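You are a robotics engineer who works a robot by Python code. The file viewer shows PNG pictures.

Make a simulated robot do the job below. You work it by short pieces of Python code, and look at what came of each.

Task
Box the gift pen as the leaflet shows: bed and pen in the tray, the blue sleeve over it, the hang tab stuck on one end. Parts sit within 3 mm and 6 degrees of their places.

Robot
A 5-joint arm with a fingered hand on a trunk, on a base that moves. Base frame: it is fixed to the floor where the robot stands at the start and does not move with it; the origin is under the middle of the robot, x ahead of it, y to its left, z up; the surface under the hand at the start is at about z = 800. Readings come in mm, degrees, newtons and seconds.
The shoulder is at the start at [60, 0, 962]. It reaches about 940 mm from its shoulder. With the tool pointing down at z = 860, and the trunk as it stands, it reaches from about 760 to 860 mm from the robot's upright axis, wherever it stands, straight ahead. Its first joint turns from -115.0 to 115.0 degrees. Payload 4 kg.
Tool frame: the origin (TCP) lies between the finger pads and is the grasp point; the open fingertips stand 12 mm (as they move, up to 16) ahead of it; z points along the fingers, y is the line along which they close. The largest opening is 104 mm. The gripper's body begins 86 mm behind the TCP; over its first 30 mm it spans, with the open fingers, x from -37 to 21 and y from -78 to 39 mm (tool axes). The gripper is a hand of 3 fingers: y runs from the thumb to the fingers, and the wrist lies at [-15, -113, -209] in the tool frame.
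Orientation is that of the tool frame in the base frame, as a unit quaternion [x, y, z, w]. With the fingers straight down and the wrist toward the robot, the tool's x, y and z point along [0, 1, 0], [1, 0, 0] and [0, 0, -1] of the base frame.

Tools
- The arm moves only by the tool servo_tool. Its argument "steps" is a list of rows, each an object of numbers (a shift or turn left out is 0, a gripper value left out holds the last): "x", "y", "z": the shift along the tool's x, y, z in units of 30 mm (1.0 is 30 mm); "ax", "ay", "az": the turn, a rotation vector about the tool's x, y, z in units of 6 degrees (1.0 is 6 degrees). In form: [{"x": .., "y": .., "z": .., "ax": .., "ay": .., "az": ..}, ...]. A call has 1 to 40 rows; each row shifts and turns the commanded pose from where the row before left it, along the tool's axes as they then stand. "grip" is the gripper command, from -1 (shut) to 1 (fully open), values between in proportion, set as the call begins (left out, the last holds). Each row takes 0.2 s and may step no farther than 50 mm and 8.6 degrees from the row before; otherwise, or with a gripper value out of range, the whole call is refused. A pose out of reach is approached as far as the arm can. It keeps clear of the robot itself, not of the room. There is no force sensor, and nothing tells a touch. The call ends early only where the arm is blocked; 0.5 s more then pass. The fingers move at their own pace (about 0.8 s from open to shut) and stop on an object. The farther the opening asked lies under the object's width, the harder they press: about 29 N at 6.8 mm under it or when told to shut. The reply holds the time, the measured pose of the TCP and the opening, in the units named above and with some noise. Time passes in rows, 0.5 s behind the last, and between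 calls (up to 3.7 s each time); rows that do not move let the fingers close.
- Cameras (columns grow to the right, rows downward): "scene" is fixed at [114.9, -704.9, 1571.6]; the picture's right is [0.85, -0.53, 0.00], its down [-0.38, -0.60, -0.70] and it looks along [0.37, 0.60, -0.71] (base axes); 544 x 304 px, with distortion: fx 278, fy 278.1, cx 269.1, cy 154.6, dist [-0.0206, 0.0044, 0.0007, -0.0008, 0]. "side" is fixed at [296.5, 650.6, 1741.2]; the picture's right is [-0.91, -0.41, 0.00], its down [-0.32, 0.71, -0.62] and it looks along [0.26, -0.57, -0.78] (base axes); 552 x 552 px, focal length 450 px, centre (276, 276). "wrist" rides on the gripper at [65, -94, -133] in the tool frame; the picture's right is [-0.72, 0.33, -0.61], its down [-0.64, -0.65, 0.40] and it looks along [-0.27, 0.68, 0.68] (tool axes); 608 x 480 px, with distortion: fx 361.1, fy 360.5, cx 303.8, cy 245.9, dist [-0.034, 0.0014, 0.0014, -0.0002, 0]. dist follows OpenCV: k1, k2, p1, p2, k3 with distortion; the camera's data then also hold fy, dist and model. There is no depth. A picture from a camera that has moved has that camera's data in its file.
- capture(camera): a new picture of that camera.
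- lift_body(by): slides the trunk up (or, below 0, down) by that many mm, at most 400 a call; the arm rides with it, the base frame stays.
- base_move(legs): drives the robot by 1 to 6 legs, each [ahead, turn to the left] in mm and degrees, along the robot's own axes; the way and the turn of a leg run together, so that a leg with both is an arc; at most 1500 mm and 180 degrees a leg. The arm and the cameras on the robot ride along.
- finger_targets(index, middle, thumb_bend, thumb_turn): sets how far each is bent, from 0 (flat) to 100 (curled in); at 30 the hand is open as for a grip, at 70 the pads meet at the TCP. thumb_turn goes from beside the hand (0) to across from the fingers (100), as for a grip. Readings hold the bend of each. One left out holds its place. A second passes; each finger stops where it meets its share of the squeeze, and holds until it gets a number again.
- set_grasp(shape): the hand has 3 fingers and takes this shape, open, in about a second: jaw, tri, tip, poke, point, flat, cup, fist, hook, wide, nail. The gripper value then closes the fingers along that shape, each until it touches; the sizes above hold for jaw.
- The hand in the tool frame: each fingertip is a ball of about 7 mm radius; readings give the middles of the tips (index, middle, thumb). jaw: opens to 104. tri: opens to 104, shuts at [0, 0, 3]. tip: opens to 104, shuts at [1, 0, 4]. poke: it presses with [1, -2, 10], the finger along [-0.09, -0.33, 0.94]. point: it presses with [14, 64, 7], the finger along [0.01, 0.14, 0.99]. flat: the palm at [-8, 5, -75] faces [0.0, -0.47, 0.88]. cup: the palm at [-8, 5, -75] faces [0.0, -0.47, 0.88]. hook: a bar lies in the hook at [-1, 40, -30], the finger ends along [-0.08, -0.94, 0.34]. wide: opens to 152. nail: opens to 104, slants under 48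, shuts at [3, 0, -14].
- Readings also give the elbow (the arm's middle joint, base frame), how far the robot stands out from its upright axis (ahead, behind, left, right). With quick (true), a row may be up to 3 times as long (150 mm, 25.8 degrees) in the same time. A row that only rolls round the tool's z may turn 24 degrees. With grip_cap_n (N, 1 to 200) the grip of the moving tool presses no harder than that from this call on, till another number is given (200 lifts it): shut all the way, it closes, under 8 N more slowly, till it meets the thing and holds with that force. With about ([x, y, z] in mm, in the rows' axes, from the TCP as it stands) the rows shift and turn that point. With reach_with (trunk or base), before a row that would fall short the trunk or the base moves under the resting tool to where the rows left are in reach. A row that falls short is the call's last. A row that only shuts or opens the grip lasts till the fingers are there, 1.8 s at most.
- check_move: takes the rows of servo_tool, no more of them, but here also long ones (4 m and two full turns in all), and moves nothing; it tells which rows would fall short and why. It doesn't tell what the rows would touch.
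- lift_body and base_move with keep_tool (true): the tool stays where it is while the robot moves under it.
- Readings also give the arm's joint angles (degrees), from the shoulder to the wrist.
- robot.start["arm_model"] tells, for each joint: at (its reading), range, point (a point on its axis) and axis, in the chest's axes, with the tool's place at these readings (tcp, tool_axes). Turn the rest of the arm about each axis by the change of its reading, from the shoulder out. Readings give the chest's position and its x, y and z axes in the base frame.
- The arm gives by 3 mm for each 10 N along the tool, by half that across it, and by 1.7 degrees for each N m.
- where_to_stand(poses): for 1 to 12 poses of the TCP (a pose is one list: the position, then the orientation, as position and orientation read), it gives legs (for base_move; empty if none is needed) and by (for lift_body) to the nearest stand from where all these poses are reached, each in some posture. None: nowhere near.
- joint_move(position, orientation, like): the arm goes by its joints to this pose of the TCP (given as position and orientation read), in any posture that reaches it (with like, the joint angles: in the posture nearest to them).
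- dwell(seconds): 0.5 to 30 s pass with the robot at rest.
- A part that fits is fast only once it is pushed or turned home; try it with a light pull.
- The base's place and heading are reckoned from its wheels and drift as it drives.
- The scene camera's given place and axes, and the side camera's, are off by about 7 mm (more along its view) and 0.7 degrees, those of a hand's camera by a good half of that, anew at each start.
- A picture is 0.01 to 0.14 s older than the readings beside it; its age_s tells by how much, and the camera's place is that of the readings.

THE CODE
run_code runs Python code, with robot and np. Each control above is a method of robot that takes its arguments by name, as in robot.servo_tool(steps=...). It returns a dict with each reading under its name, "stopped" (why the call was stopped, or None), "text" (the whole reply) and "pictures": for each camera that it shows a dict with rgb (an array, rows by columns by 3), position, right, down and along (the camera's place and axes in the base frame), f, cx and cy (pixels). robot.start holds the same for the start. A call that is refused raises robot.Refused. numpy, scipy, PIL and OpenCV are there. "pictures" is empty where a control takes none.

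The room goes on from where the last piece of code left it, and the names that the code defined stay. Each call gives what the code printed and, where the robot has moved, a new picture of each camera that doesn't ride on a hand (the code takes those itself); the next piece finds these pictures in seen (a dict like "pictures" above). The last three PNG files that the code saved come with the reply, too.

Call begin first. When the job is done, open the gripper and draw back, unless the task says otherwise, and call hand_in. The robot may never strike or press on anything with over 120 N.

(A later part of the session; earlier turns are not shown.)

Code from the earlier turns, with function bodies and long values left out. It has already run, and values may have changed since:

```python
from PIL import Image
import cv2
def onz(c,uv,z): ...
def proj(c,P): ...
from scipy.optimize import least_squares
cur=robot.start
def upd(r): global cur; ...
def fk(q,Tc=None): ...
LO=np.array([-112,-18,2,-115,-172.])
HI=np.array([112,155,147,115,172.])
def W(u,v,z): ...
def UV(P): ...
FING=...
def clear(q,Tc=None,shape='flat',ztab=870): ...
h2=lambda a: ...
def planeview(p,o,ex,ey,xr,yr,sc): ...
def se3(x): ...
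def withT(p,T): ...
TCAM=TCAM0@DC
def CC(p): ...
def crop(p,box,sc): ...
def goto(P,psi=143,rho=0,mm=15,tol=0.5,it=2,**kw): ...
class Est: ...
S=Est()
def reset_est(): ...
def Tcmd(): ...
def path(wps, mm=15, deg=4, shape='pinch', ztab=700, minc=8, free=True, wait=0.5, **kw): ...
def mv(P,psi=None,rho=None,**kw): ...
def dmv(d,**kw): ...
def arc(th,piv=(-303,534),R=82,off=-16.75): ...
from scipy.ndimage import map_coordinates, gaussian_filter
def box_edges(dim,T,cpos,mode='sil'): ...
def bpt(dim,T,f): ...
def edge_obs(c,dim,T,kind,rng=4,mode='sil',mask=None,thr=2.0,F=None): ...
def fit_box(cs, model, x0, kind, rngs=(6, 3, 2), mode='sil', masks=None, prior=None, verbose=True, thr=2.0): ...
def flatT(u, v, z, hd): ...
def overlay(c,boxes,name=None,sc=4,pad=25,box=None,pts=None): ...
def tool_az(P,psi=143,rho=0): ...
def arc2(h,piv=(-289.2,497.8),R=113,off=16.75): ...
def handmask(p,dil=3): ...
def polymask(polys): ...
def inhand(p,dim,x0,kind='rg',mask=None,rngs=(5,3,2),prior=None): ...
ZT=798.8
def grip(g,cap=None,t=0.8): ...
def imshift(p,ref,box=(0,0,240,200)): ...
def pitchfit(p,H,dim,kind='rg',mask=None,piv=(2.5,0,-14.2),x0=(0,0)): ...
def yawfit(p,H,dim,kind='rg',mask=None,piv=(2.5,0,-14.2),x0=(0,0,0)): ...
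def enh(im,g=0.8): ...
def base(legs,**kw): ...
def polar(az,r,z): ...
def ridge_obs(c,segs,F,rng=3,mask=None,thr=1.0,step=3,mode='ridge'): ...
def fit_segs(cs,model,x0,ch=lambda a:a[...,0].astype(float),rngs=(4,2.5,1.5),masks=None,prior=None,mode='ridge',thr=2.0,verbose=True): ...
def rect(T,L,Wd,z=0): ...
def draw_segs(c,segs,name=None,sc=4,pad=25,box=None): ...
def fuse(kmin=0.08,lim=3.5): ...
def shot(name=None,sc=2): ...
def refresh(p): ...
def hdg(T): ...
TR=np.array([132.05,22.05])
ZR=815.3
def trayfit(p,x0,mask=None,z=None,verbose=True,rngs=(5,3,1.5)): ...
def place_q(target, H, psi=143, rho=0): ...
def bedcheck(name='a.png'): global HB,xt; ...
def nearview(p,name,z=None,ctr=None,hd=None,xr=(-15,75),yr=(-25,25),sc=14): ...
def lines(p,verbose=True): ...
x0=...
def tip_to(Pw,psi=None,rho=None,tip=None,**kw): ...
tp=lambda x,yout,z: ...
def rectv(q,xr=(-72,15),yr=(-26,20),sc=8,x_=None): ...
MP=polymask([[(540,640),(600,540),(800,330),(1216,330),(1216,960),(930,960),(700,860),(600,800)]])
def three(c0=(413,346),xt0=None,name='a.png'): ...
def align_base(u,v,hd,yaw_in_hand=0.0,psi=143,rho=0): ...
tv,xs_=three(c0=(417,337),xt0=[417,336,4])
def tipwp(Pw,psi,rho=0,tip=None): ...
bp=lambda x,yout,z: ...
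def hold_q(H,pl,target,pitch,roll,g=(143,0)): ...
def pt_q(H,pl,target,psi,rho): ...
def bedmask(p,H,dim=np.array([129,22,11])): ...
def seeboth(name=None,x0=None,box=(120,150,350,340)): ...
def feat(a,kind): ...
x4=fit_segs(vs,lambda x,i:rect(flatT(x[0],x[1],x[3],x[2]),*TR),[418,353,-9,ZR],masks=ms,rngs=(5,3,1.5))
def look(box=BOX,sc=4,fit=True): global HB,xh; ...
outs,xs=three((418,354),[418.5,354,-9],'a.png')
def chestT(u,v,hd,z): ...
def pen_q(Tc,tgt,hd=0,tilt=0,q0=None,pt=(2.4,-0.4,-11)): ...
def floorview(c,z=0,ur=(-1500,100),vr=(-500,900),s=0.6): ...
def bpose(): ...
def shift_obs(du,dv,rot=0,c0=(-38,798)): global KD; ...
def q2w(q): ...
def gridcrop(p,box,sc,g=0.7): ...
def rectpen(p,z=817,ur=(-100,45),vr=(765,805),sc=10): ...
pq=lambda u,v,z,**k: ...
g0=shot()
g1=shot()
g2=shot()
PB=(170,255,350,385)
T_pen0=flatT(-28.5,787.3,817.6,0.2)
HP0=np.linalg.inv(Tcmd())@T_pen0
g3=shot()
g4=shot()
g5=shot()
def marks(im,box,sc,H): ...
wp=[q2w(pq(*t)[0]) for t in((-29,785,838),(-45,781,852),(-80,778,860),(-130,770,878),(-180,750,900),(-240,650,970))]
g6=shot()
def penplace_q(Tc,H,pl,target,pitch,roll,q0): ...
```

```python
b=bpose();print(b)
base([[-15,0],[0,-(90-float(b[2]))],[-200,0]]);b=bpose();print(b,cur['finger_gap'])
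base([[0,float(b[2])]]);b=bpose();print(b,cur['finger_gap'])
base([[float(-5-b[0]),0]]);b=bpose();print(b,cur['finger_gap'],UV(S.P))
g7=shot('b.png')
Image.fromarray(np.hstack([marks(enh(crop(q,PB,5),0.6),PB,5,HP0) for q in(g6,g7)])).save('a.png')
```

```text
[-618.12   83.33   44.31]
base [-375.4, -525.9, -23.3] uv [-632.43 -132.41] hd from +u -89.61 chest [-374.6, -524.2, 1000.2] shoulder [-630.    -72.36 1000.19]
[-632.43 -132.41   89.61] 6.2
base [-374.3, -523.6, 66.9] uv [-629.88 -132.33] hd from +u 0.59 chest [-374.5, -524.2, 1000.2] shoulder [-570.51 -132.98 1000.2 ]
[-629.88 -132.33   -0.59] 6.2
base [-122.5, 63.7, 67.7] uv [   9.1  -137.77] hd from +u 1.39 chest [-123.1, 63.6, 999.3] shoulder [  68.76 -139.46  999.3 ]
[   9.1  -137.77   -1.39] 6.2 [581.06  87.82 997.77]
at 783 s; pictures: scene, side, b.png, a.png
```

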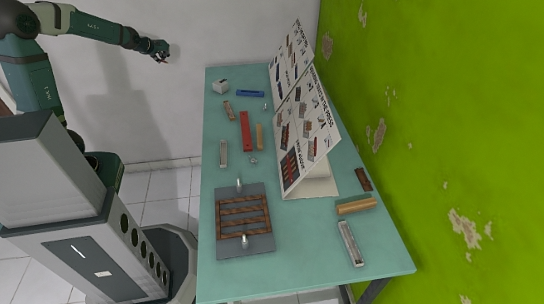

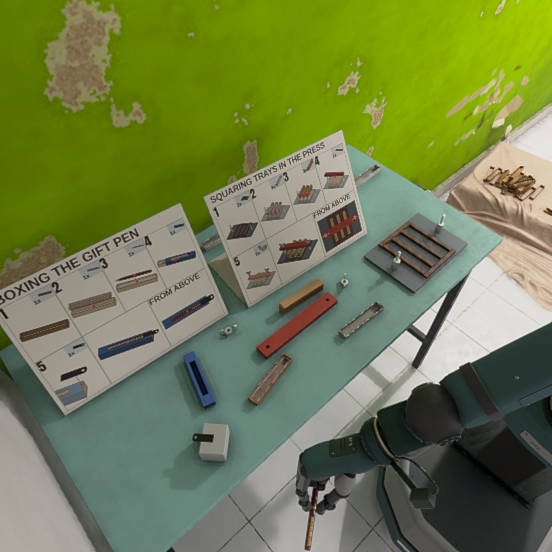

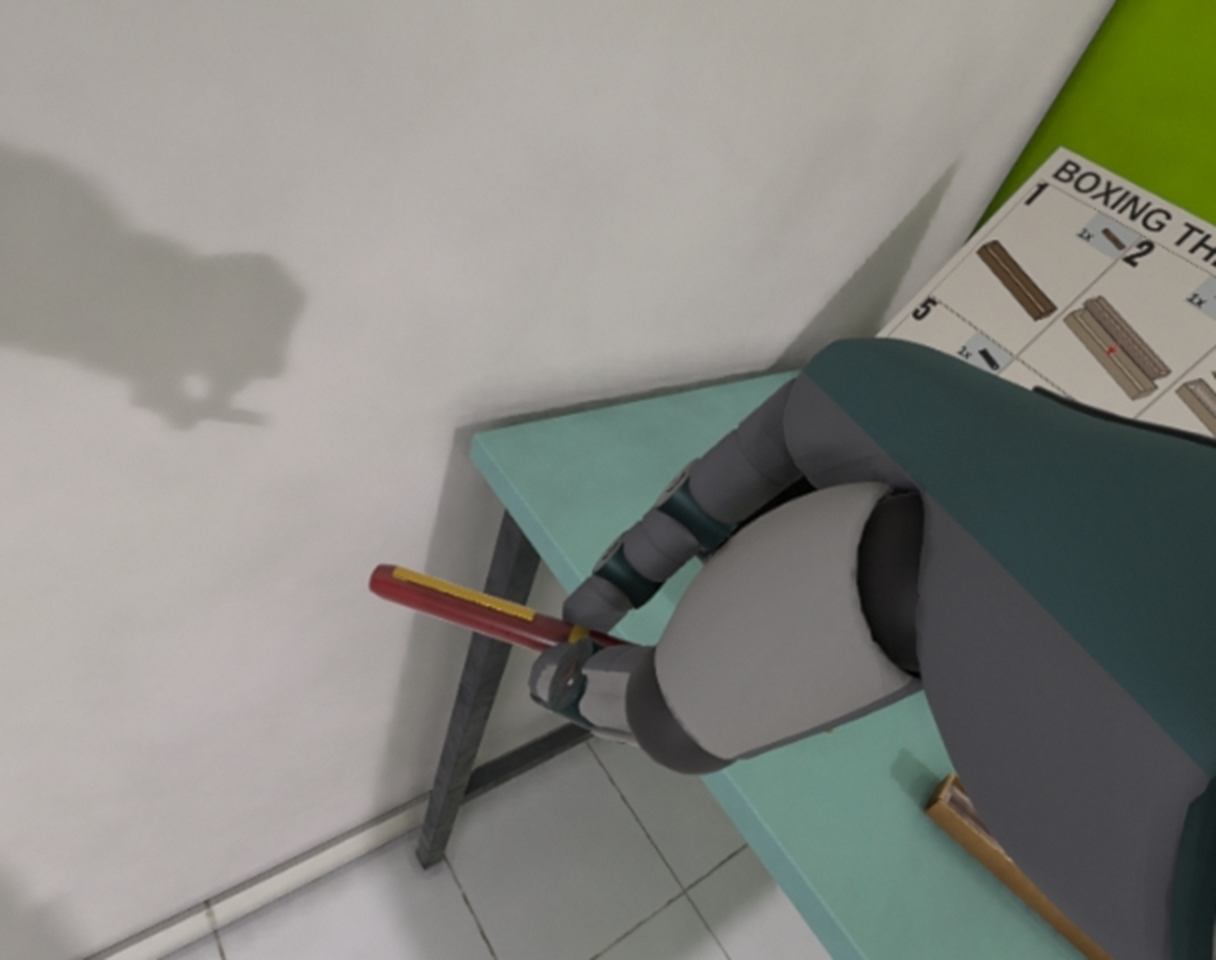

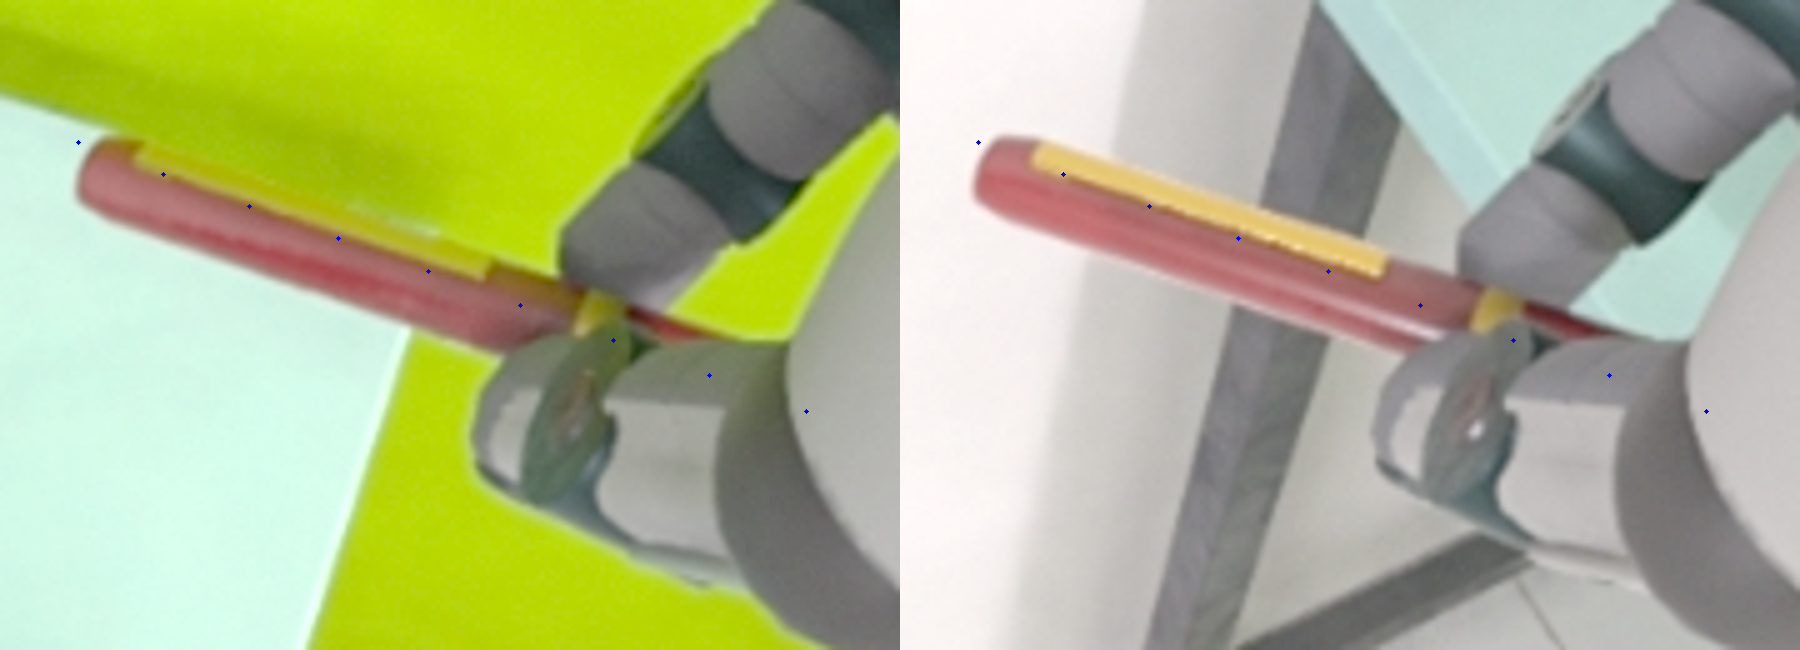

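```python
shift_obs(0,0,0)
def pp(target,pitch,roll=0,pl=(60,0,0),H=None):
    q,c,h=penplace_q(S.Tc,HP if H is None else H,pl,np.array(target,float),pitch,roll,S.q)
    assert c<1e-3,c
    return q2w(q),h
HP=HP0.copy()
w,h=pp(W(478,300,900),15);print(h,w)
path([w],shape='pen',ztab=800,minc=20,mm=12,deg=2)
g8=shot('b.png')
def penview(p,H,sc=10,xr=(-65,15),yr=(-12,12)):
    c=withT(p,TCAM);im=enh(planeview(c,H[:3,3],-H[:3,0],-H[:3,1],xr,yr,sc),0.7).copy()
    for X in range(0,im.shape[1],25): cv2.circle(im,(X,int(yr[1]*sc)),1,(0,0,255),-1)
    for y in range(-10,11,2): cv2.line(im,(0,int((yr[1]-y)*sc)),(20 if y%10==0 else 8,int((yr[1]-y)*sc)),(255,0,0),1)
    cv2.line(im,(int((-60-xr[0])*sc),0),(int((-60-xr[0])*sc),15),(255,0,0),1)
    return im
Image.fromarray(np.vstack([penview(q,HP0) for q in(g0,g2,g5,g7,g8)])).save('a.png')
```

```text
-10.556594045676219 (array([454.17, 260.23, 918.38]), np.float64(138.66947516298518), np.float64(30.99475816703283))
at 789 s; pictures: scene, side, b.png, a.png
```

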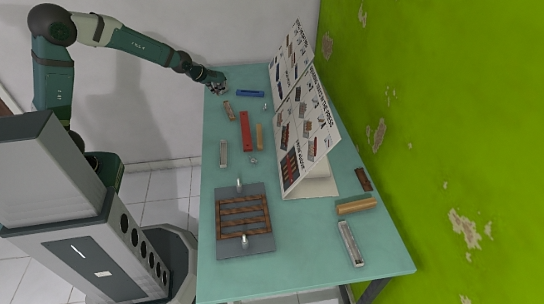

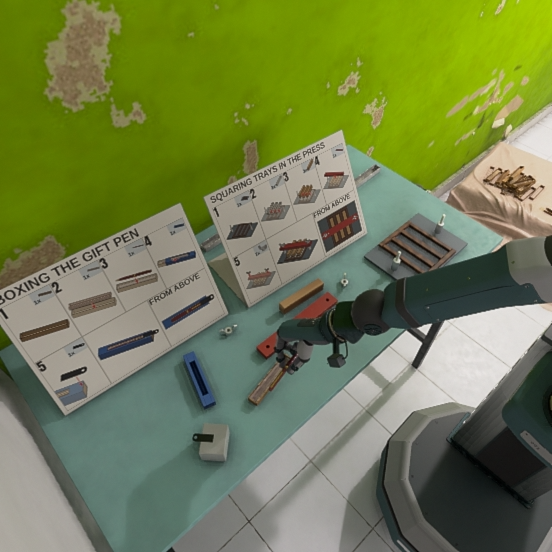

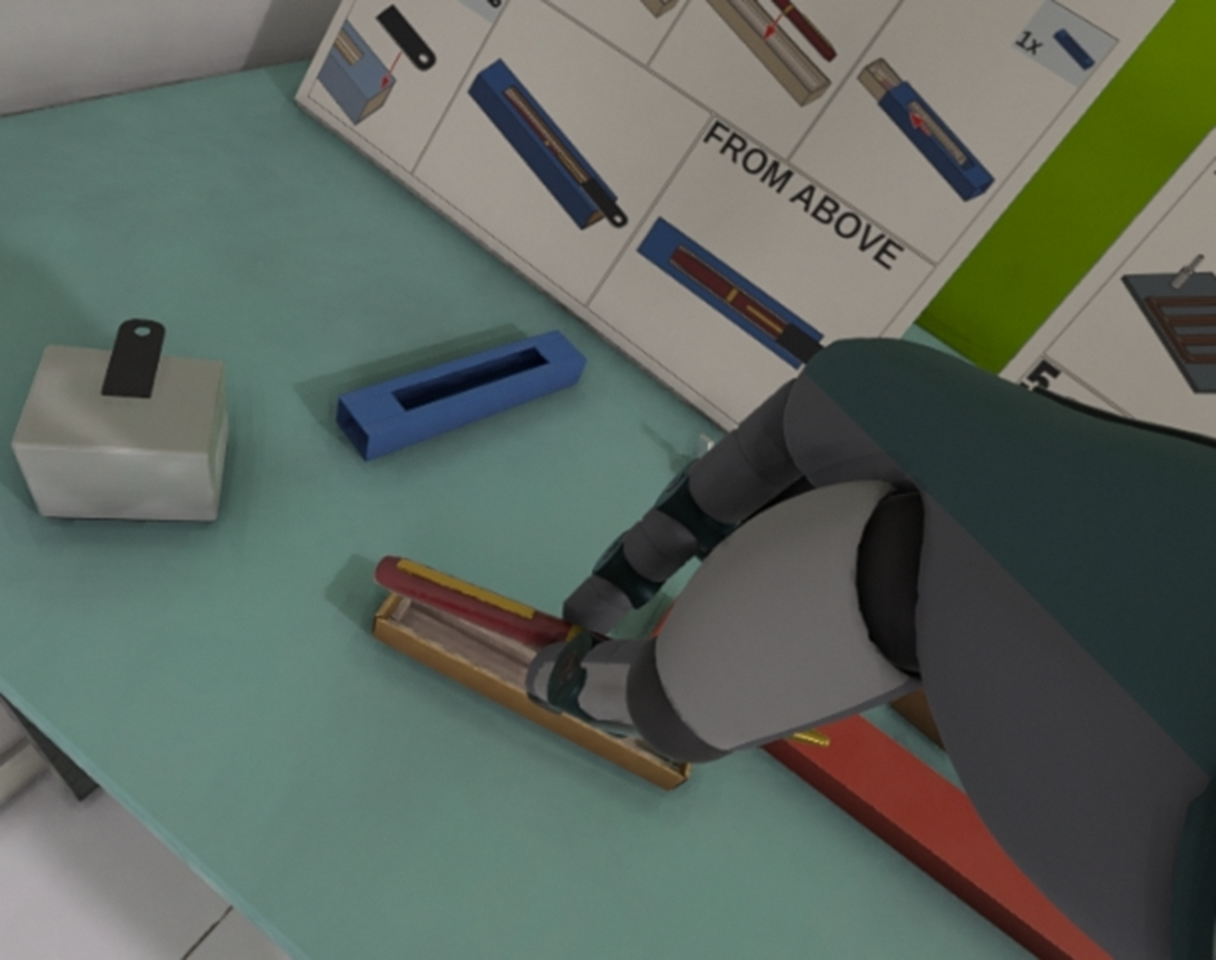

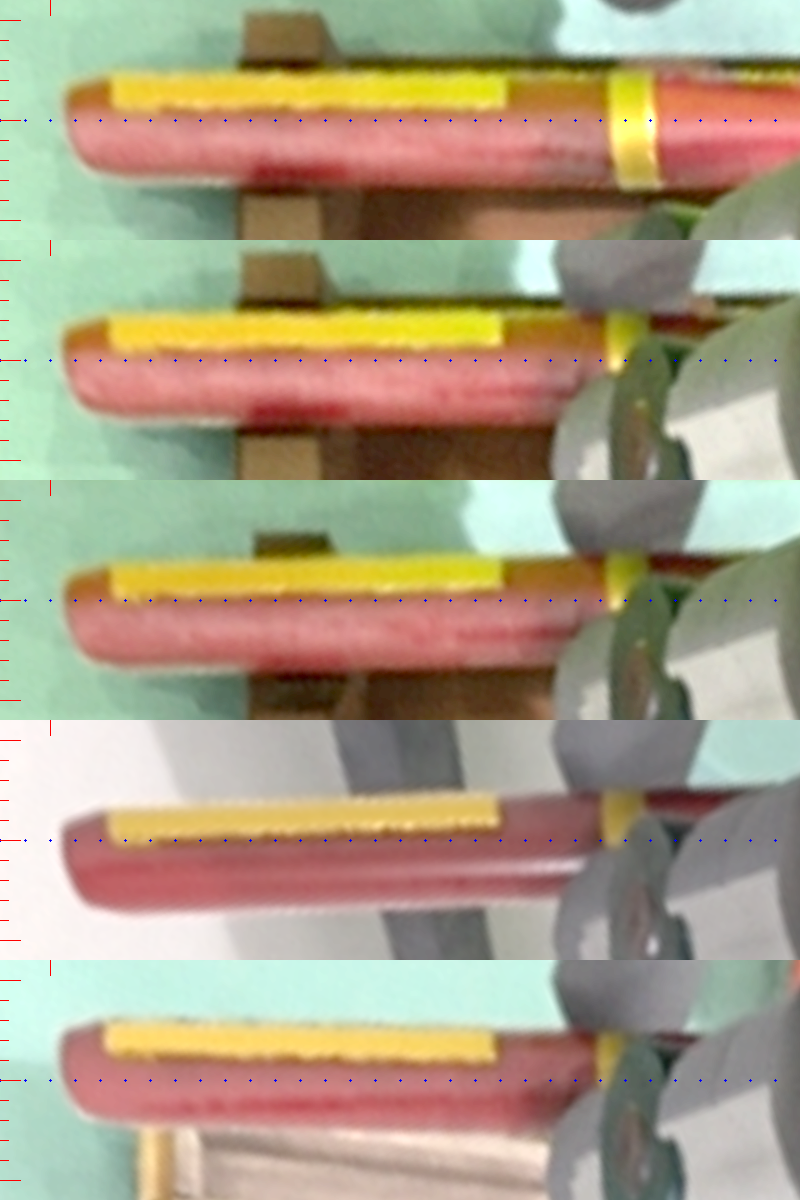

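```python
def pm2(pts):
    m=np.zeros((480,608),np.uint8);cv2.fillPoly(m,[(np.array(pts)/2).round().astype(np.int32)],1);return m>0
MT=pm2([(360,545),(420,545),(555,595),(600,535),(690,445),(800,360),(850,325),(930,330),(1216,420),(1216,960),(1100,960),(960,830),(915,705),(850,725),(850,765),(760,765),(690,790),(620,755),(535,725),(515,660),(360,600)])
def penfit(p,verbose=True):
    c=withT(p,TCAM);H=HP0;sc=10;xr=(-52,-16);yr=(-12,12)
    im=planeview(c,H[:3,3],-H[:3,0],-H[:3,1],xr,yr,sc).astype(float)
    ys=yr[1]-np.arange(im.shape[0])/sc;X=[];Y=[];Y2=[]
    F=gaussian_filter(np.log((im[...,1]+5)/(im[...,0]+5)),(2,10))
    dF=np.gradient(F,axis=0)
    for j in range(10,im.shape[1]-10,20):
        m=(ys>-3)&(ys<5);k=np.argmin(np.where(m,dF[:,j],9));X.append(-(xr[0]+j/sc));Y.append(ys[k])
        m=(ys>ys[k]-9.5)&(ys<ys[k]-5.5);k2=np.argmax(np.where(m,dF[:,j],-9));Y2.append(ys[k2])
    a=np.polyfit(X,Y,1);b=np.polyfit(X,Y2,1)
    if verbose: print('clip edge slope %.2f deg at0 %.2f rms %.2f | sil slope %.2f at0 %.2f at35 %.2f rms %.2f'%(np.degrees(a[0]),a[1],np.std(Y-np.polyval(a,X)),np.degrees(b[0]),b[1],np.polyval(b,35),np.std(Y2-np.polyval(b,X))))
    return a,b
for q in(g0,g2,g5,g7,g8): penfit(q)
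x0=trayfit(g8,[420,354,-11],mask=MT,rngs=(15,10,6,3,1.5))
Tt=flatT(x0[0],x0[1],0,x0[2]);tv=[]
for y,z in((45,45),(32,18),(-35,18)):
    w,h=pp(tp(56,y,ZR+z),15);path([w],shape='pen',ztab=800,minc=10,mm=8,deg=2);q=shot();tv.append(q);penfit(q);print(h)
tv=[refresh(q) for q in tv]
for q in tv: trayfit(q,x0,mask=MT,rngs=(8,5,3,1.5))
x4=fit_segs(tv,lambda x,i:rect(flatT(x[0],x[1],x[3],x[2]),*TR),np.r_[x0,ZR],masks=[MT]*3,rngs=(8,5,3,1.5))
Image.fromarray(np.hstack([overlay(q,[(np.r_[TR,16.5],flatT(x4[0],x4[1],x4[3]-16.5,x4[2]))],None,sc=2,box=(100,170,440,480)) for q in tv])).save('a.png')
```

```text
clip edge slope 4.14 deg at0 -1.00 rms 1.01 | sil slope 4.68 at0 -9.30 at35 -6.44 rms 0.67
clip edge slope 3.73 deg at0 -0.71 rms 1.00 | sil slope 4.10 at0 -9.00 at35 -6.49 rms 0.69
clip edge slope 2.83 deg at0 -0.75 rms 0.99 | sil slope 4.07 at0 -9.66 at35 -7.18 rms 0.53
clip edge slope -2.32 deg at0 1.87 rms 0.12 | sil slope -2.32 at0 -4.84 at35 -6.26 rms 0.06
clip edge slope 0.88 deg at0 1.09 rms 1.30 | sil slope 1.73 at0 -5.86 at35 -4.81 rms 1.18
Traceback (most recent call last):
  File "code129", line 17, in <module>
    x0=trayfit(g8,[420,354,-11],mask=MT,rngs=(15,10,6,3,1.5))
  File "code47", line 7, in trayfit
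    return fit_segs([p],lambda x,i:rect(flatT(x[0],x[1],ZR if z is None else z,x[2]),*TR),x0,masks=[MN2 if mask is None else mask],verbose=verbose,rngs=rngs)
  File "code44", line 30, in fit_segs
    o=least_squares(res,x,loss='cauchy',f_scale=0.5);x=o.x
  File "code44", line 29, in res
    return np.concatenate(r+([prior(x)] if prior else []))
           ~~~~~~~~~~~~~~^^^^^^^^^^^^^^^^^^^^^^^^^^^^^^^^^
ValueError: need at least one array to concatenate
at 789 s; pictures: none, as the robot has not moved
```

```python
from scipy.stats import theilslopes
def penfit(p,verbose=True):
    c=withT(p,TCAM);H=HP0;sc=10;xr=(-50,-17);yr=(-12,12)
    im=planeview(c,H[:3,3],-H[:3,0],-H[:3,1],xr,yr,sc).astype(float)
    ys=yr[1]-np.arange(im.shape[0])/sc;X=[];Y=[]
    F=gaussian_filter((im[...,1]-im[...,2])/(im[...,0]+im[...,1]+10),(2,8))
    dF=np.gradient(F,axis=0)
    for j in range(10,im.shape[1]-10,10):
        m=(ys>-2.5)&(ys<4.5);k=np.argmin(np.where(m,dF[:,j],9));X.append(-(xr[0]+j/sc));Y.append(ys[k])
    X=np.array(X);Y=np.array(Y);s_,i_=theilslopes(Y,X)[:2];ok=np.abs(Y-s_*X-i_)<0.6;a=np.polyfit(X[ok],Y[ok],1)
    if verbose: print('clip edge slope %.2f deg at0 %.2f at35 %.2f n %d rms %.2f'%(np.degrees(a[0]),a[1],np.polyval(a,35),ok.sum(),np.std((Y-np.polyval(a,X))[ok])))
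    return a
for q in(g0,g2,g5,g7,g8): penfit(q)
A_=UV(onz(g8,h2([(376,620),(686,762)]),ZR));print(A_)
d=A_[0]-A_[1];h=np.degrees(np.arctan2(d[1],d[0]));print(h,np.linalg.norm(d))
```

```text
clip edge slope -0.14 deg at0 0.75 at35 0.66 n 31 rms 0.04
clip edge slope -0.47 deg at0 1.00 at35 0.71 n 31 rms 0.05
clip edge slope -1.02 deg at0 0.75 at35 0.12 n 29 rms 0.07
clip edge slope -1.96 deg at0 1.21 at35 0.01 n 31 rms 0.05
clip edge slope 1.37 deg at0 0.84 at35 1.68 n 31 rms 0.07
[[491.65 327.31 815.3 ]
 [365.34 359.4  815.3 ]]
-14.25227657935882 130.31831643537336
at 789 s; pictures: none, as the robot has not moved
```

```python
x0=trayfit(g8,[431.2,354,-14.2],mask=MT,rngs=(4,3,1.5))
Tt=flatT(x0[0],x0[1],0,x0[2]);tv=[]
for y,z in((45,45),(32,18),(-35,18)):
    w,h=pp(tp(56,y,ZR+z),15);path([w],shape='pen',ztab=800,minc=10,mm=8,deg=2);q=shot();tv.append(q);penfit(q);print(h)
tv=[refresh(q) for q in tv]
for q in tv: trayfit(q,x0,mask=MT,rngs=(8,5,3,1.5))
x4=fit_segs(tv,lambda x,i:rect(flatT(x[0],x[1],x[3],x[2]),*TR),np.r_[x0,ZR],masks=[MT]*3,rngs=(8,5,3,1.5))
Image.fromarray(np.hstack([overlay(q,[(np.r_[TR,16.5],flatT(x4[0],x4[1],x4[3]-16.5,x4[2]))],None,sc=2,box=(100,170,440,480)) for q in tv])).save('a.png')
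```

```text
Traceback (most recent call last):
  File "code131", line 1, in <module>
    x0=trayfit(g8,[431.2,354,-14.2],mask=MT,rngs=(4,3,1.5))
  File "code47", line 7, in trayfit
    return fit_segs([p],lambda x,i:rect(flatT(x[0],x[1],ZR if z is None else z,x[2]),*TR),x0,masks=[MN2 if mask is None else mask],verbose=verbose,rngs=rngs)
  File "code44", line 30, in fit_segs
    o=least_squares(res,x,loss='cauchy',f_scale=0.5);x=o.x
  File "code44", line 29, in res
    return np.concatenate(r+([prior(x)] if prior else []))
           ~~~~~~~~~~~~~~^^^^^^^^^^^^^^^^^^^^^^^^^^^^^^^^^
ValueError: need at least one array to concatenate
at 789 s; pictures: none, as the robot has not moved
```

```python
print(MT.mean(),MT[400,550],MT[20,20],MP.mean(),MP[400,550],MP[20,20], MT.dtype)
```

```text
0.25379660087719297 True False 0.3003940515350877 True False bool
at 789 s; pictures: none, as the robot has not moved
```

```python
sg=rect(flatT(431.2,354,ZR,-14.2),*TR)
for A_,B_ in sg: print(proj(g8,[A_,B_]).round(1).tolist())
print(len(ridge_obs(g8,sg,g8['rgb'][...,0].astype(float),4,MT,2.0)),len(ridge_obs(g8,sg,g8['rgb'][...,0].astype(float),4,None,2.0)))
```

```text
[[186.7, 309.2], [200.6, 287.1]]
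[[200.6, 287.1], [349.3, 356.2]]
[[349.3, 356.2], [343.7, 381.3]]
[[343.7, 381.3], [186.7, 309.2]]
20 64
at 789 s; pictures: none, as the robot has not moved
```

```python
x0=np.array([431.2,354,-14.2])
Tt=flatT(x0[0],x0[1],0,x0[2]);tv=[]
for y,z in((45,45),(32,18),(-35,18)):
    w,h=pp(tp(56,y,ZR+z),15);path([w],shape='pen',ztab=800,minc=10,mm=8,deg=2);q=shot();tv.append(q);penfit(q);print(h)
tv=[refresh(q) for q in tv]
for q in tv[:2]: trayfit(q,x0,mask=MT,rngs=(8,5,3,1.5))
x4=fit_segs(tv,lambda x,i:rect(flatT(x[0],x[1],x[3],x[2]),*TR),np.r_[x0,ZR],masks=[MT]*3,rngs=(8,5,3,1.5))
Image.fromarray(np.hstack([overlay(q,[(np.r_[TR,16.5],flatT(x4[0],x4[1],x4[3]-16.5,x4[2]))],None,sc=2,box=(100,170,440,480)) for q in tv])).save('a.png')
```

```text
clip edge slope -2.90 deg at0 1.23 at35 -0.54 n 31 rms 0.04
-7.764536621314519
clip edge slope -2.83 deg at0 1.19 at35 -0.53 n 31 rms 0.04
-8.112495396620258
clip edge slope -3.08 deg at0 1.32 at35 -0.56 n 31 rms 0.06
-10.126345909899754
segs [431.16 352.87 -11.14] n 78 med 0.21
segs [431.16 351.41 -11.12] n 102 med 0.25
segs [431.23 352.24 -12.19 815.1 ] n 130 med 0.31
at 796 s; pictures: scene, side
```

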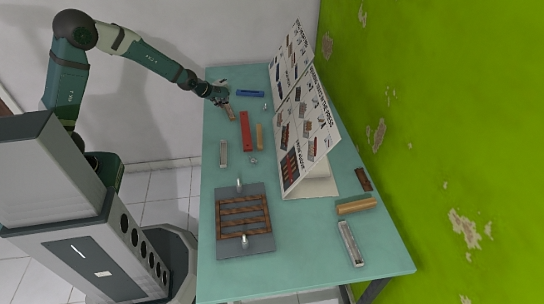

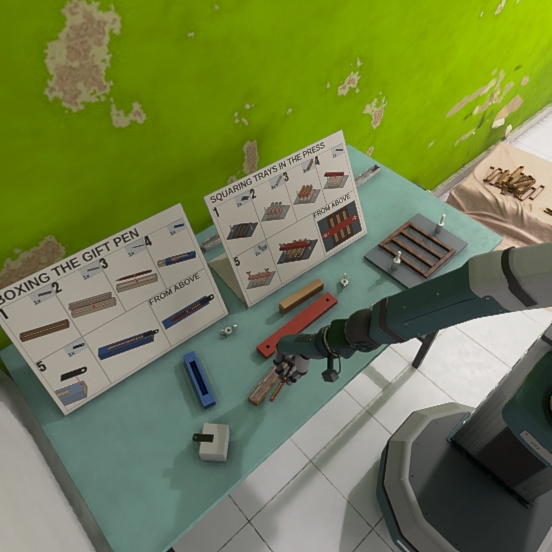

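```python
ims=[overlay(q,[(np.r_[TR,16.5],flatT(x4[0],x4[1],x4[3]-16.5,x4[2]))],None,sc=3,box=(100,200,420,480)) for q in tv[1:]]
Image.fromarray(np.hstack(ims)).save('c.png')
xs_=[trayfit(q,x4[:3],mask=MT,rngs=(3,1.5)) for q in tv]
def trv(q,x_,z,xr=(-72,72),yr=(-16,16),sc=10):
    T=flatT(x_[0],x_[1],z,x_[2]);im=enh(planeview(q,T[:3,3],-T[:3,0],-T[:3,1],xr,yr,sc),0.8).copy()
    for y in range(-20,21,2): cv2.line(im,(0,int((yr[1]-y)*sc)),(20 if y%10==0 else 8,int((yr[1]-y)*sc)),(255,0,0),1)
    for x in range(-70,71,5):
        X=int((-x-xr[0])*sc);cv2.line(im,(X,0),(X,10),(255,0,0),1)
        if x%10==0: cv2.putText(im,str(x),(X-8,22),0,0.4,(255,0,0),1)
    return im
Image.fromarray(np.vstack([trv(tv[0],xs_[0],ZR-6),trv(tv[1],xs_[1],ZR-6),trv(outs[0],xs[0],ZR-6),trv(outs[1],xs[1],ZR-6)])).save('d.png')
```

```text
segs [431.16 352.87 -11.14] n 77 med 0.22
segs [431.16 351.42 -11.16] n 102 med 0.25
segs [430.93 351.05 -10.05] n 29 med 0.11
at 796 s; pictures: c.png, d.png
```

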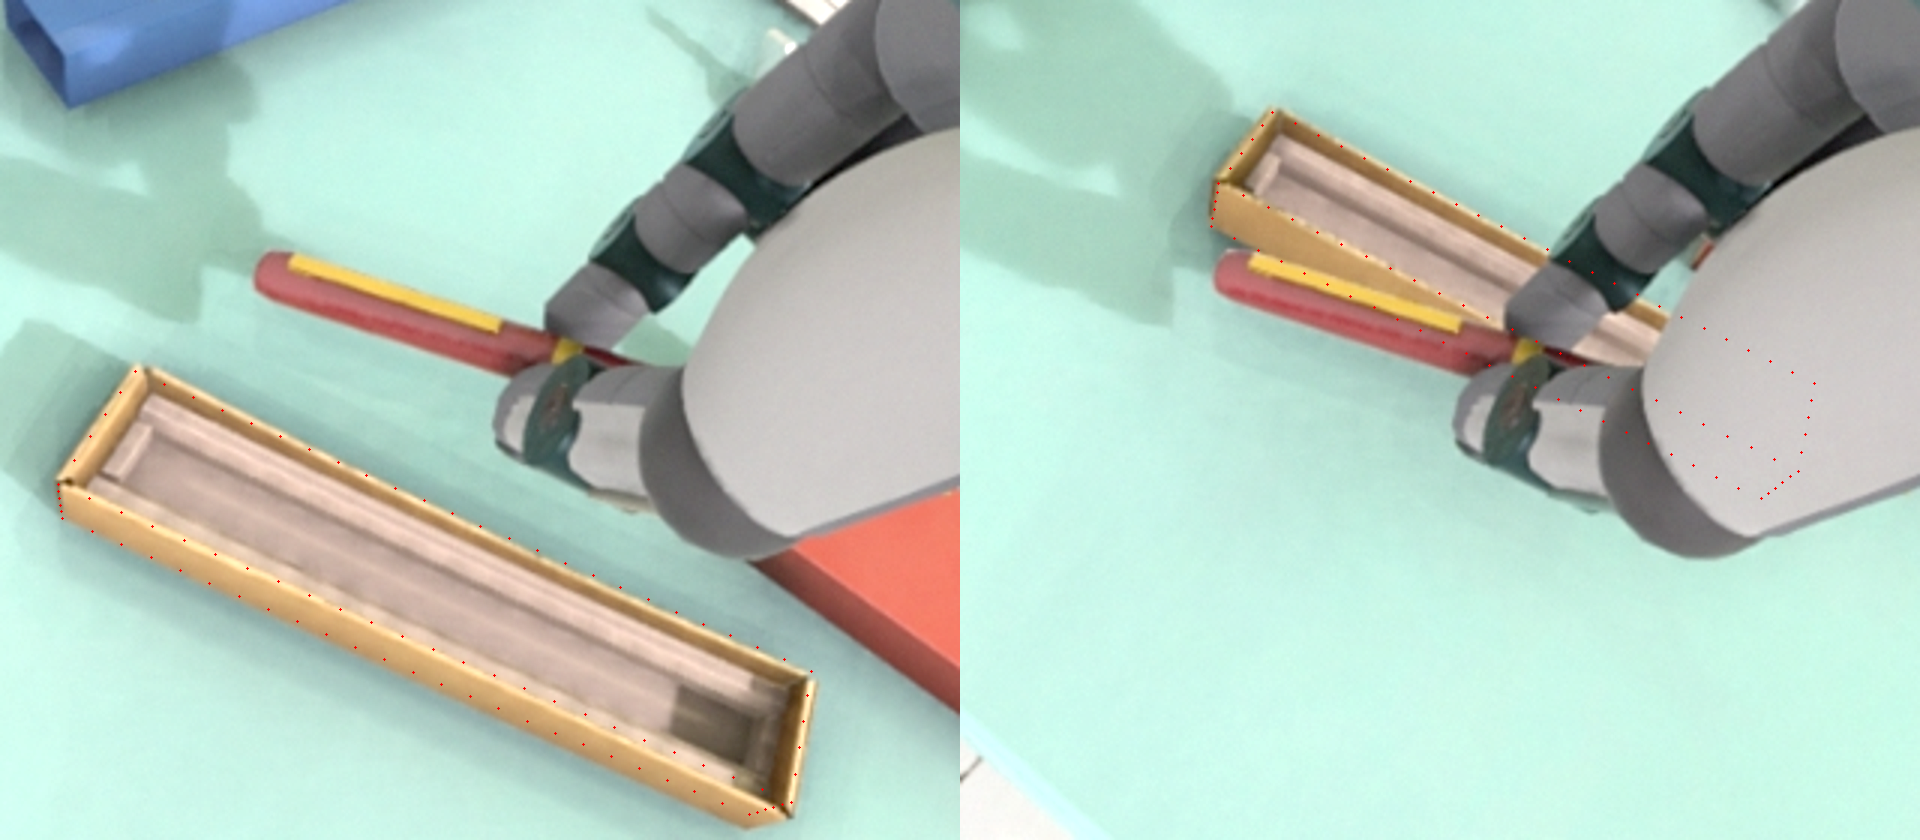

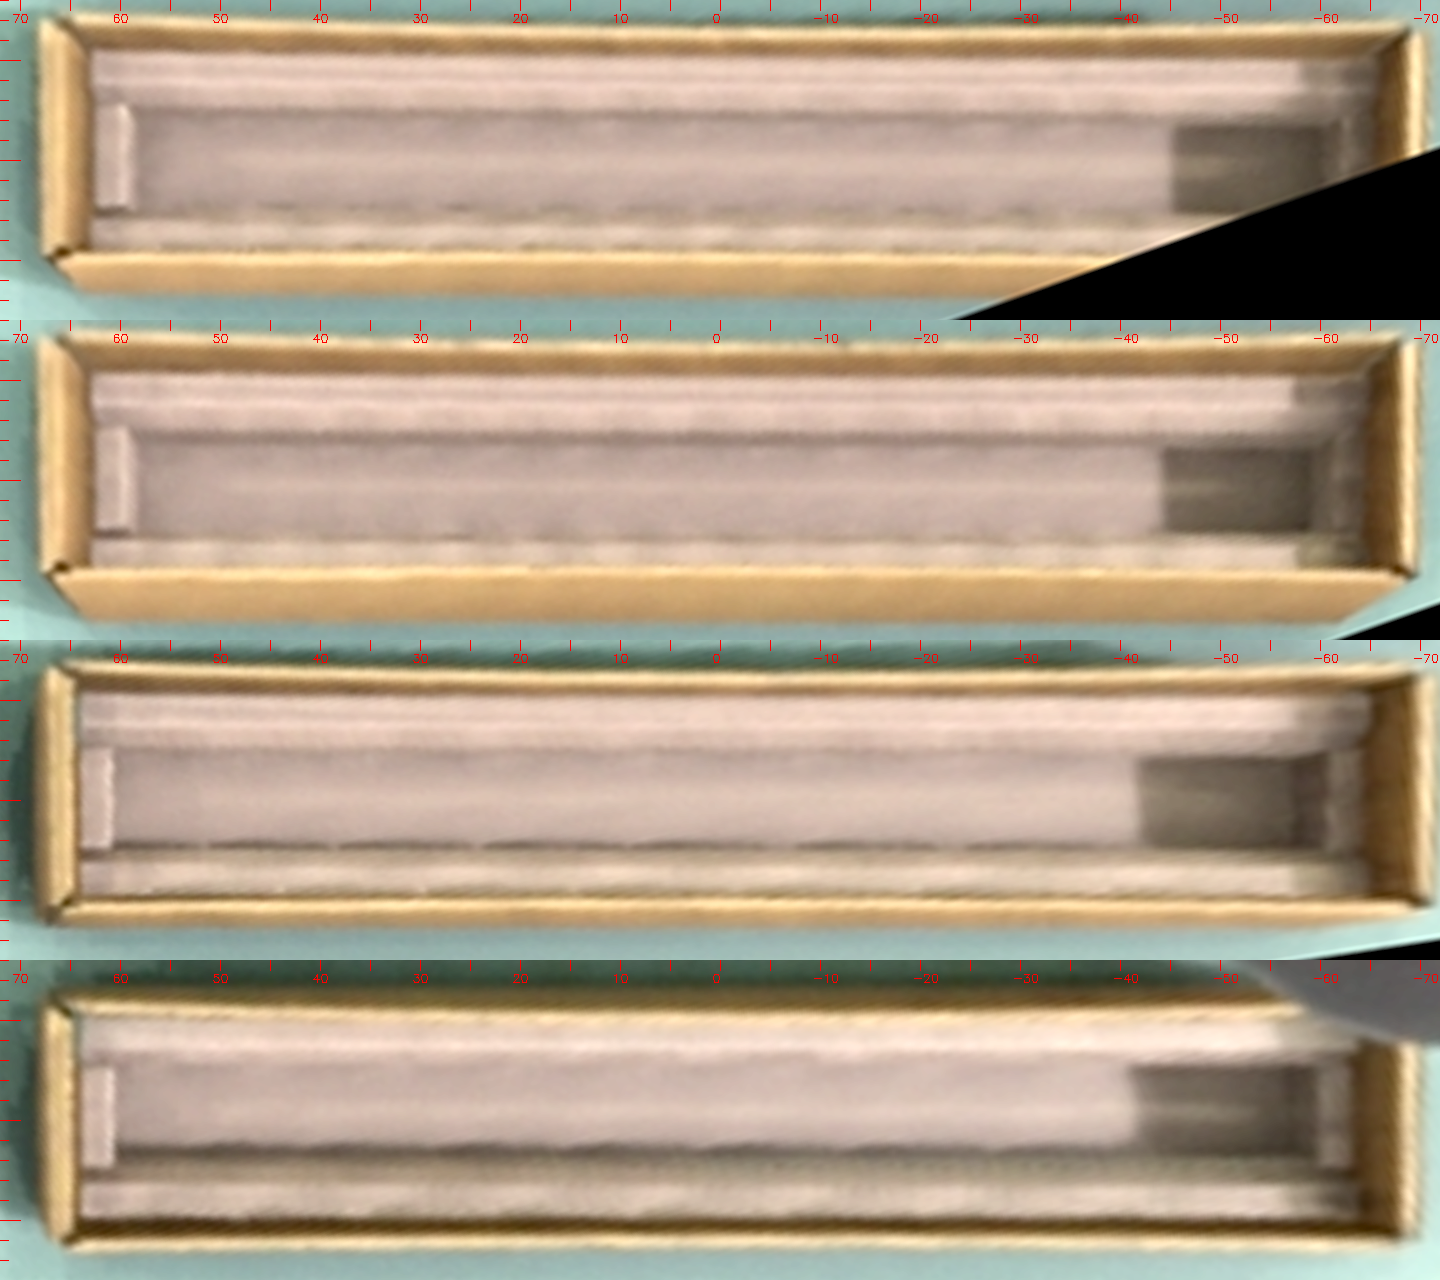

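```python
xt=np.array([431.1,351.6,-10.8]);Tt=flatT(xt[0],xt[1],0,xt[2])
def updHP(q):
    global HP
    a=penfit(q);yaw=np.degrees(a[0])+0.3;yo=-0.8+(a[1]-0.87)
    HP=HP0@se3([0,-yo,0,0,0,-yaw])@se3([-1.0,0,0,0,0,0]);return yaw
def penlook(box=(150,240,370,400),sc=4):
    q=shot();updHP(q);Tp=Tcmd()@HP;Ti=np.linalg.inv(flatT(xt[0],xt[1],ZR,xt[2]))
    print('  cap,mid,tip in tray frame',[((Ti@Tp@[s,0,0,1])[:3]*[1,-1,1]).round(1).tolist() for s in(60,0,-60)],'hd',round(hdg(Tp),2))
    return q,overlay(q,[(np.r_[TR,16.5],flatT(xt[0],xt[1],ZT,xt[2]))],None,sc=sc,box=box,pts=[(Tp@[s,0,0,1])[:3] for s in(60,-60)]+[tp(60,yy,ZR-7.5) for yy in(-5,5)])
updHP(tv[-1])
w,h=pp(tp(54,0,ZR+14),15.5);path([w],shape='pen',ztab=800,minc=5,mm=5,deg=2);q1,i1=penlook()
w,h=pp(tp(54,0,ZR+2),15.5);path([w],shape='pen',ztab=790,minc=5,mm=3,deg=2);q2,i2=penlook()
Image.fromarray(np.hstack([i1,i2])).save('a.png')
```

```text
clip edge slope -3.08 deg at0 1.32 at35 -0.56 n 31 rms 0.06
clip edge slope -3.07 deg at0 1.33 at35 -0.54 n 31 rms 0.07
  cap,mid,tip in tray frame [[54.1, 0.1, 13.9], [-3.7, 1.7, 30.0], [-61.5, 3.3, 46.0]] hd -12.38
clip edge slope -3.07 deg at0 1.31 at35 -0.56 n 31 rms 0.05
  cap,mid,tip in tray frame [[53.9, 0.2, 1.9], [-3.9, 1.8, 17.9], [-61.7, 3.4, 34.0]] hd -12.36
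at 800 s; pictures: scene, side, a.png
```

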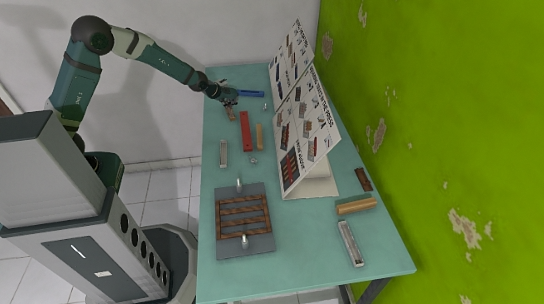

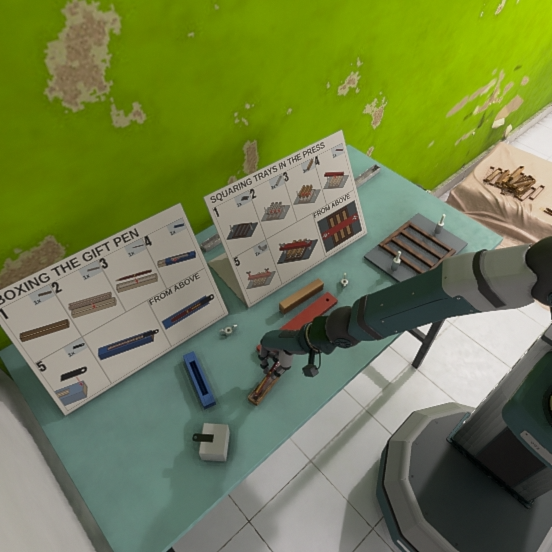

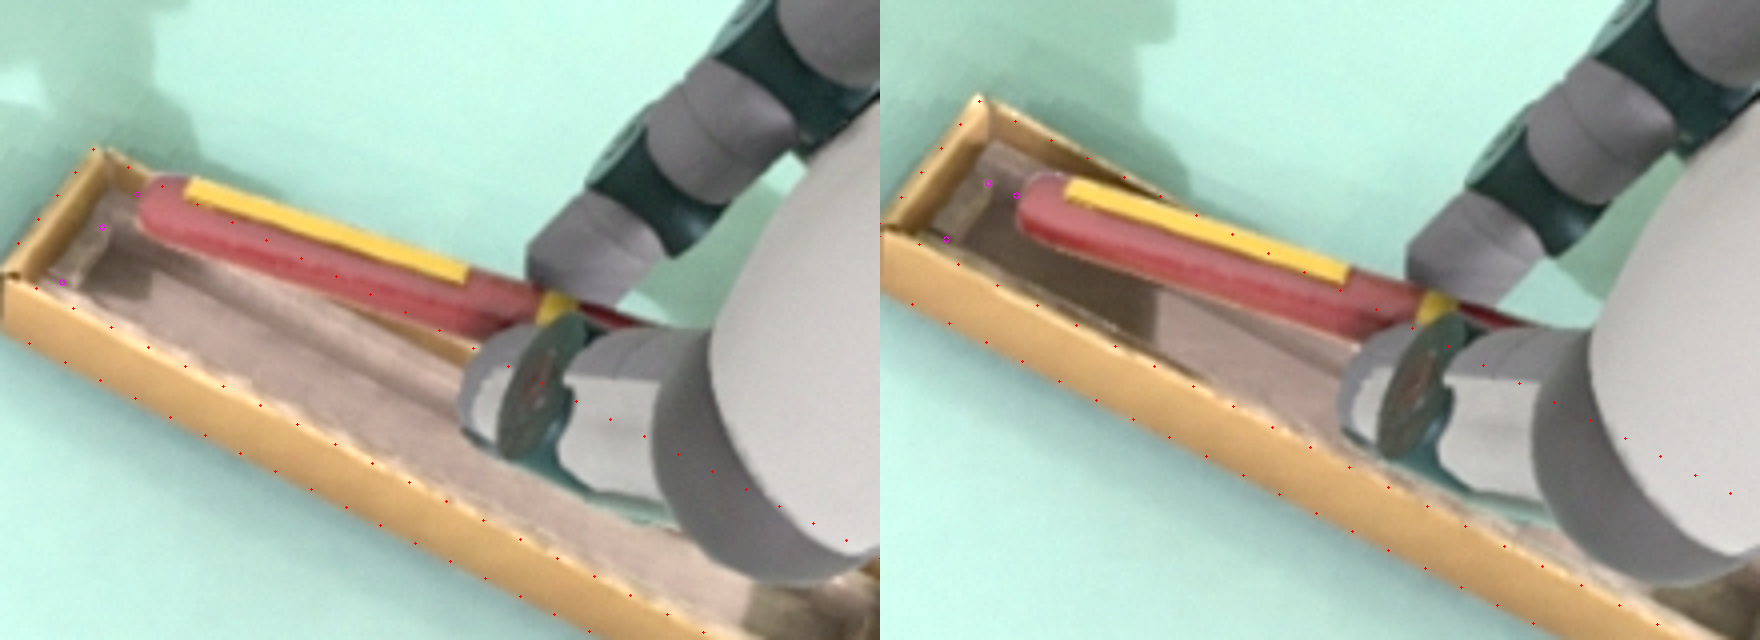

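```python
w,h=pp(tp(55,0,ZR-2),15.5,-1.8);print(h);path([w],shape='pen',ztab=790,minc=2,mm=2,deg=1);q1,i1=penlook()
w,h=pp(tp(56,0,ZR-7.3),15.5,-1.8);print(h);path([w],shape='pen',ztab=780,minc=2,mm=1.5,deg=1,free=False);q2,i2=penlook()
Image.fromarray(np.hstack([i1,i2])).save('a.png');Image.fromarray(enh(crop(q2,(150,240,470,440),4))).save('b.png')
```

```text
-12.678026719146295
clip edge slope -3.08 deg at0 1.30 at35 -0.59 n 31 rms 0.06
  cap,mid,tip in tray frame [[55.0, -0.1, -2.0], [-2.8, 1.8, 14.0], [-60.6, 3.7, 30.0]] hd -12.7
-12.777617780100135
clip edge slope -2.80 deg at0 1.30 at35 -0.42 n 31 rms 0.06
  cap,mid,tip in tray frame [[56.0, 0.3, -7.3], [-1.8, 2.0, 8.7], [-59.6, 3.7, 24.8]] hd -12.49
at 803 s; pictures: scene, side, a.png, b.png
```

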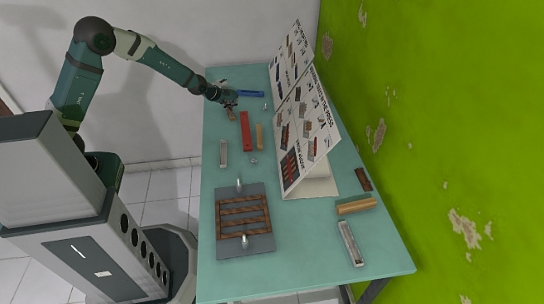

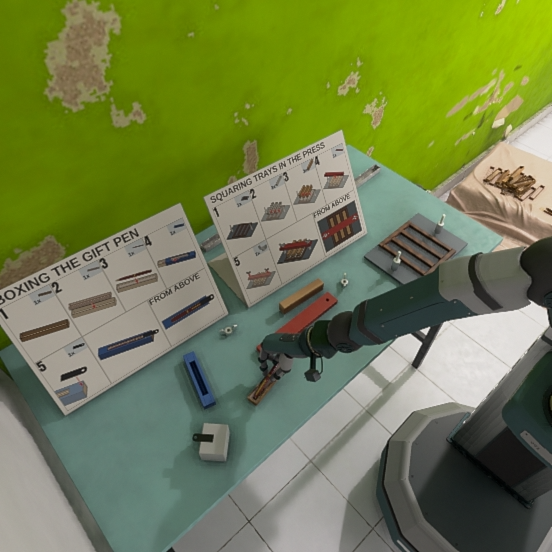

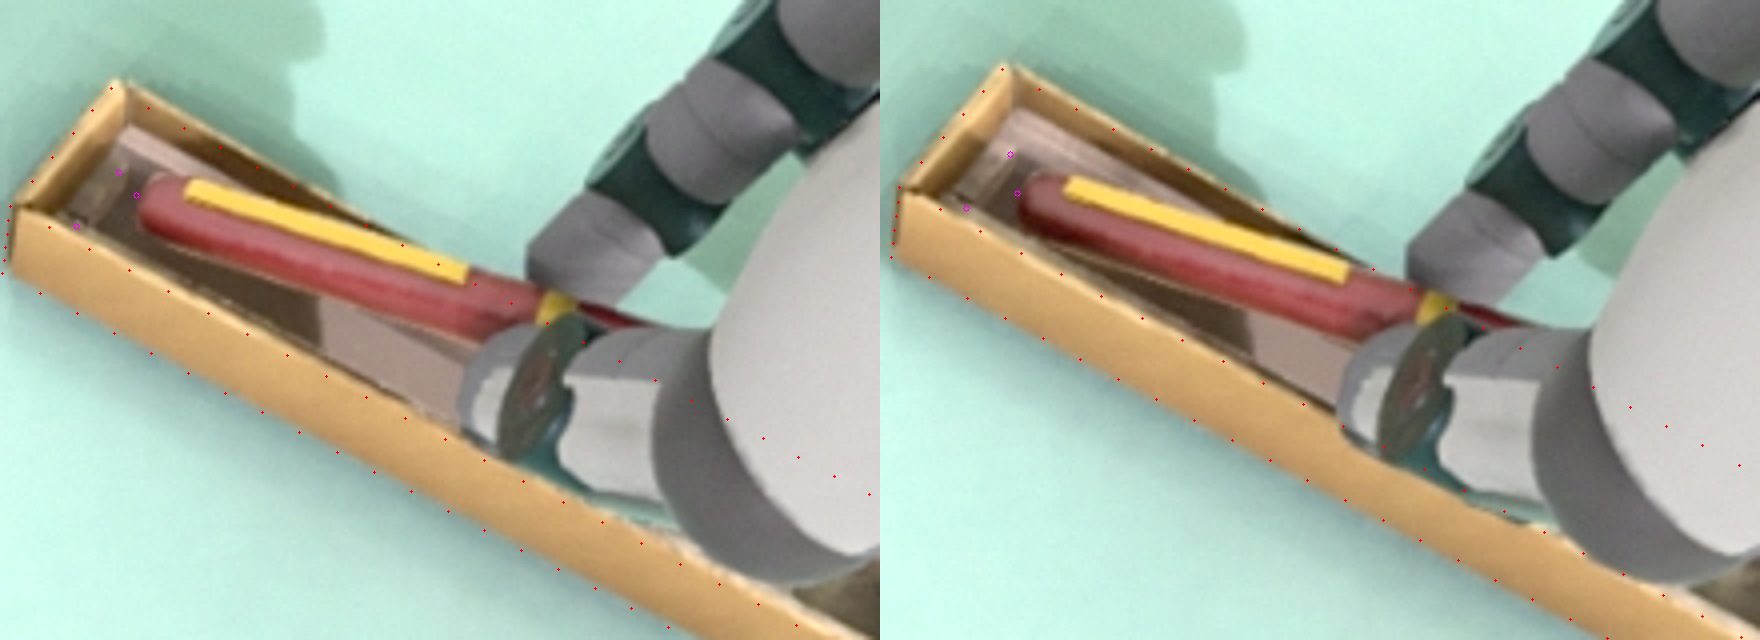

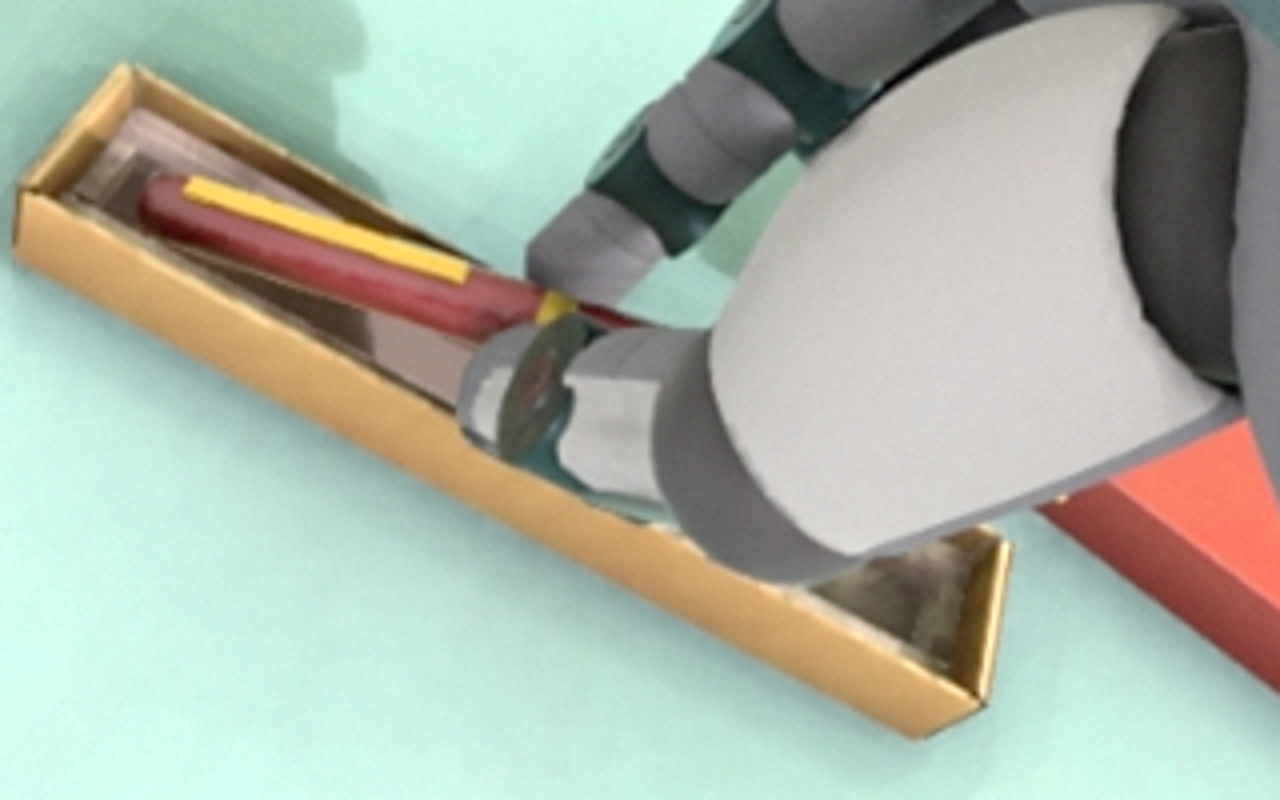

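```python
for pi_,ro in((15.5,0),(15.5,2),(14.5,0),(14.5,2),(14,2),(14,0)): print(pi_,ro,round(pp(tp(60,0,ZR-7),pi_,ro)[1],2))
```

```text
15.5 0 -12.59
15.5 2 -12.28
14.5 0 -11.52
14.5 2 -11.13
14 2 -10.57
14 0 -10.99
at 803 s; pictures: none, as the robot has not moved
```

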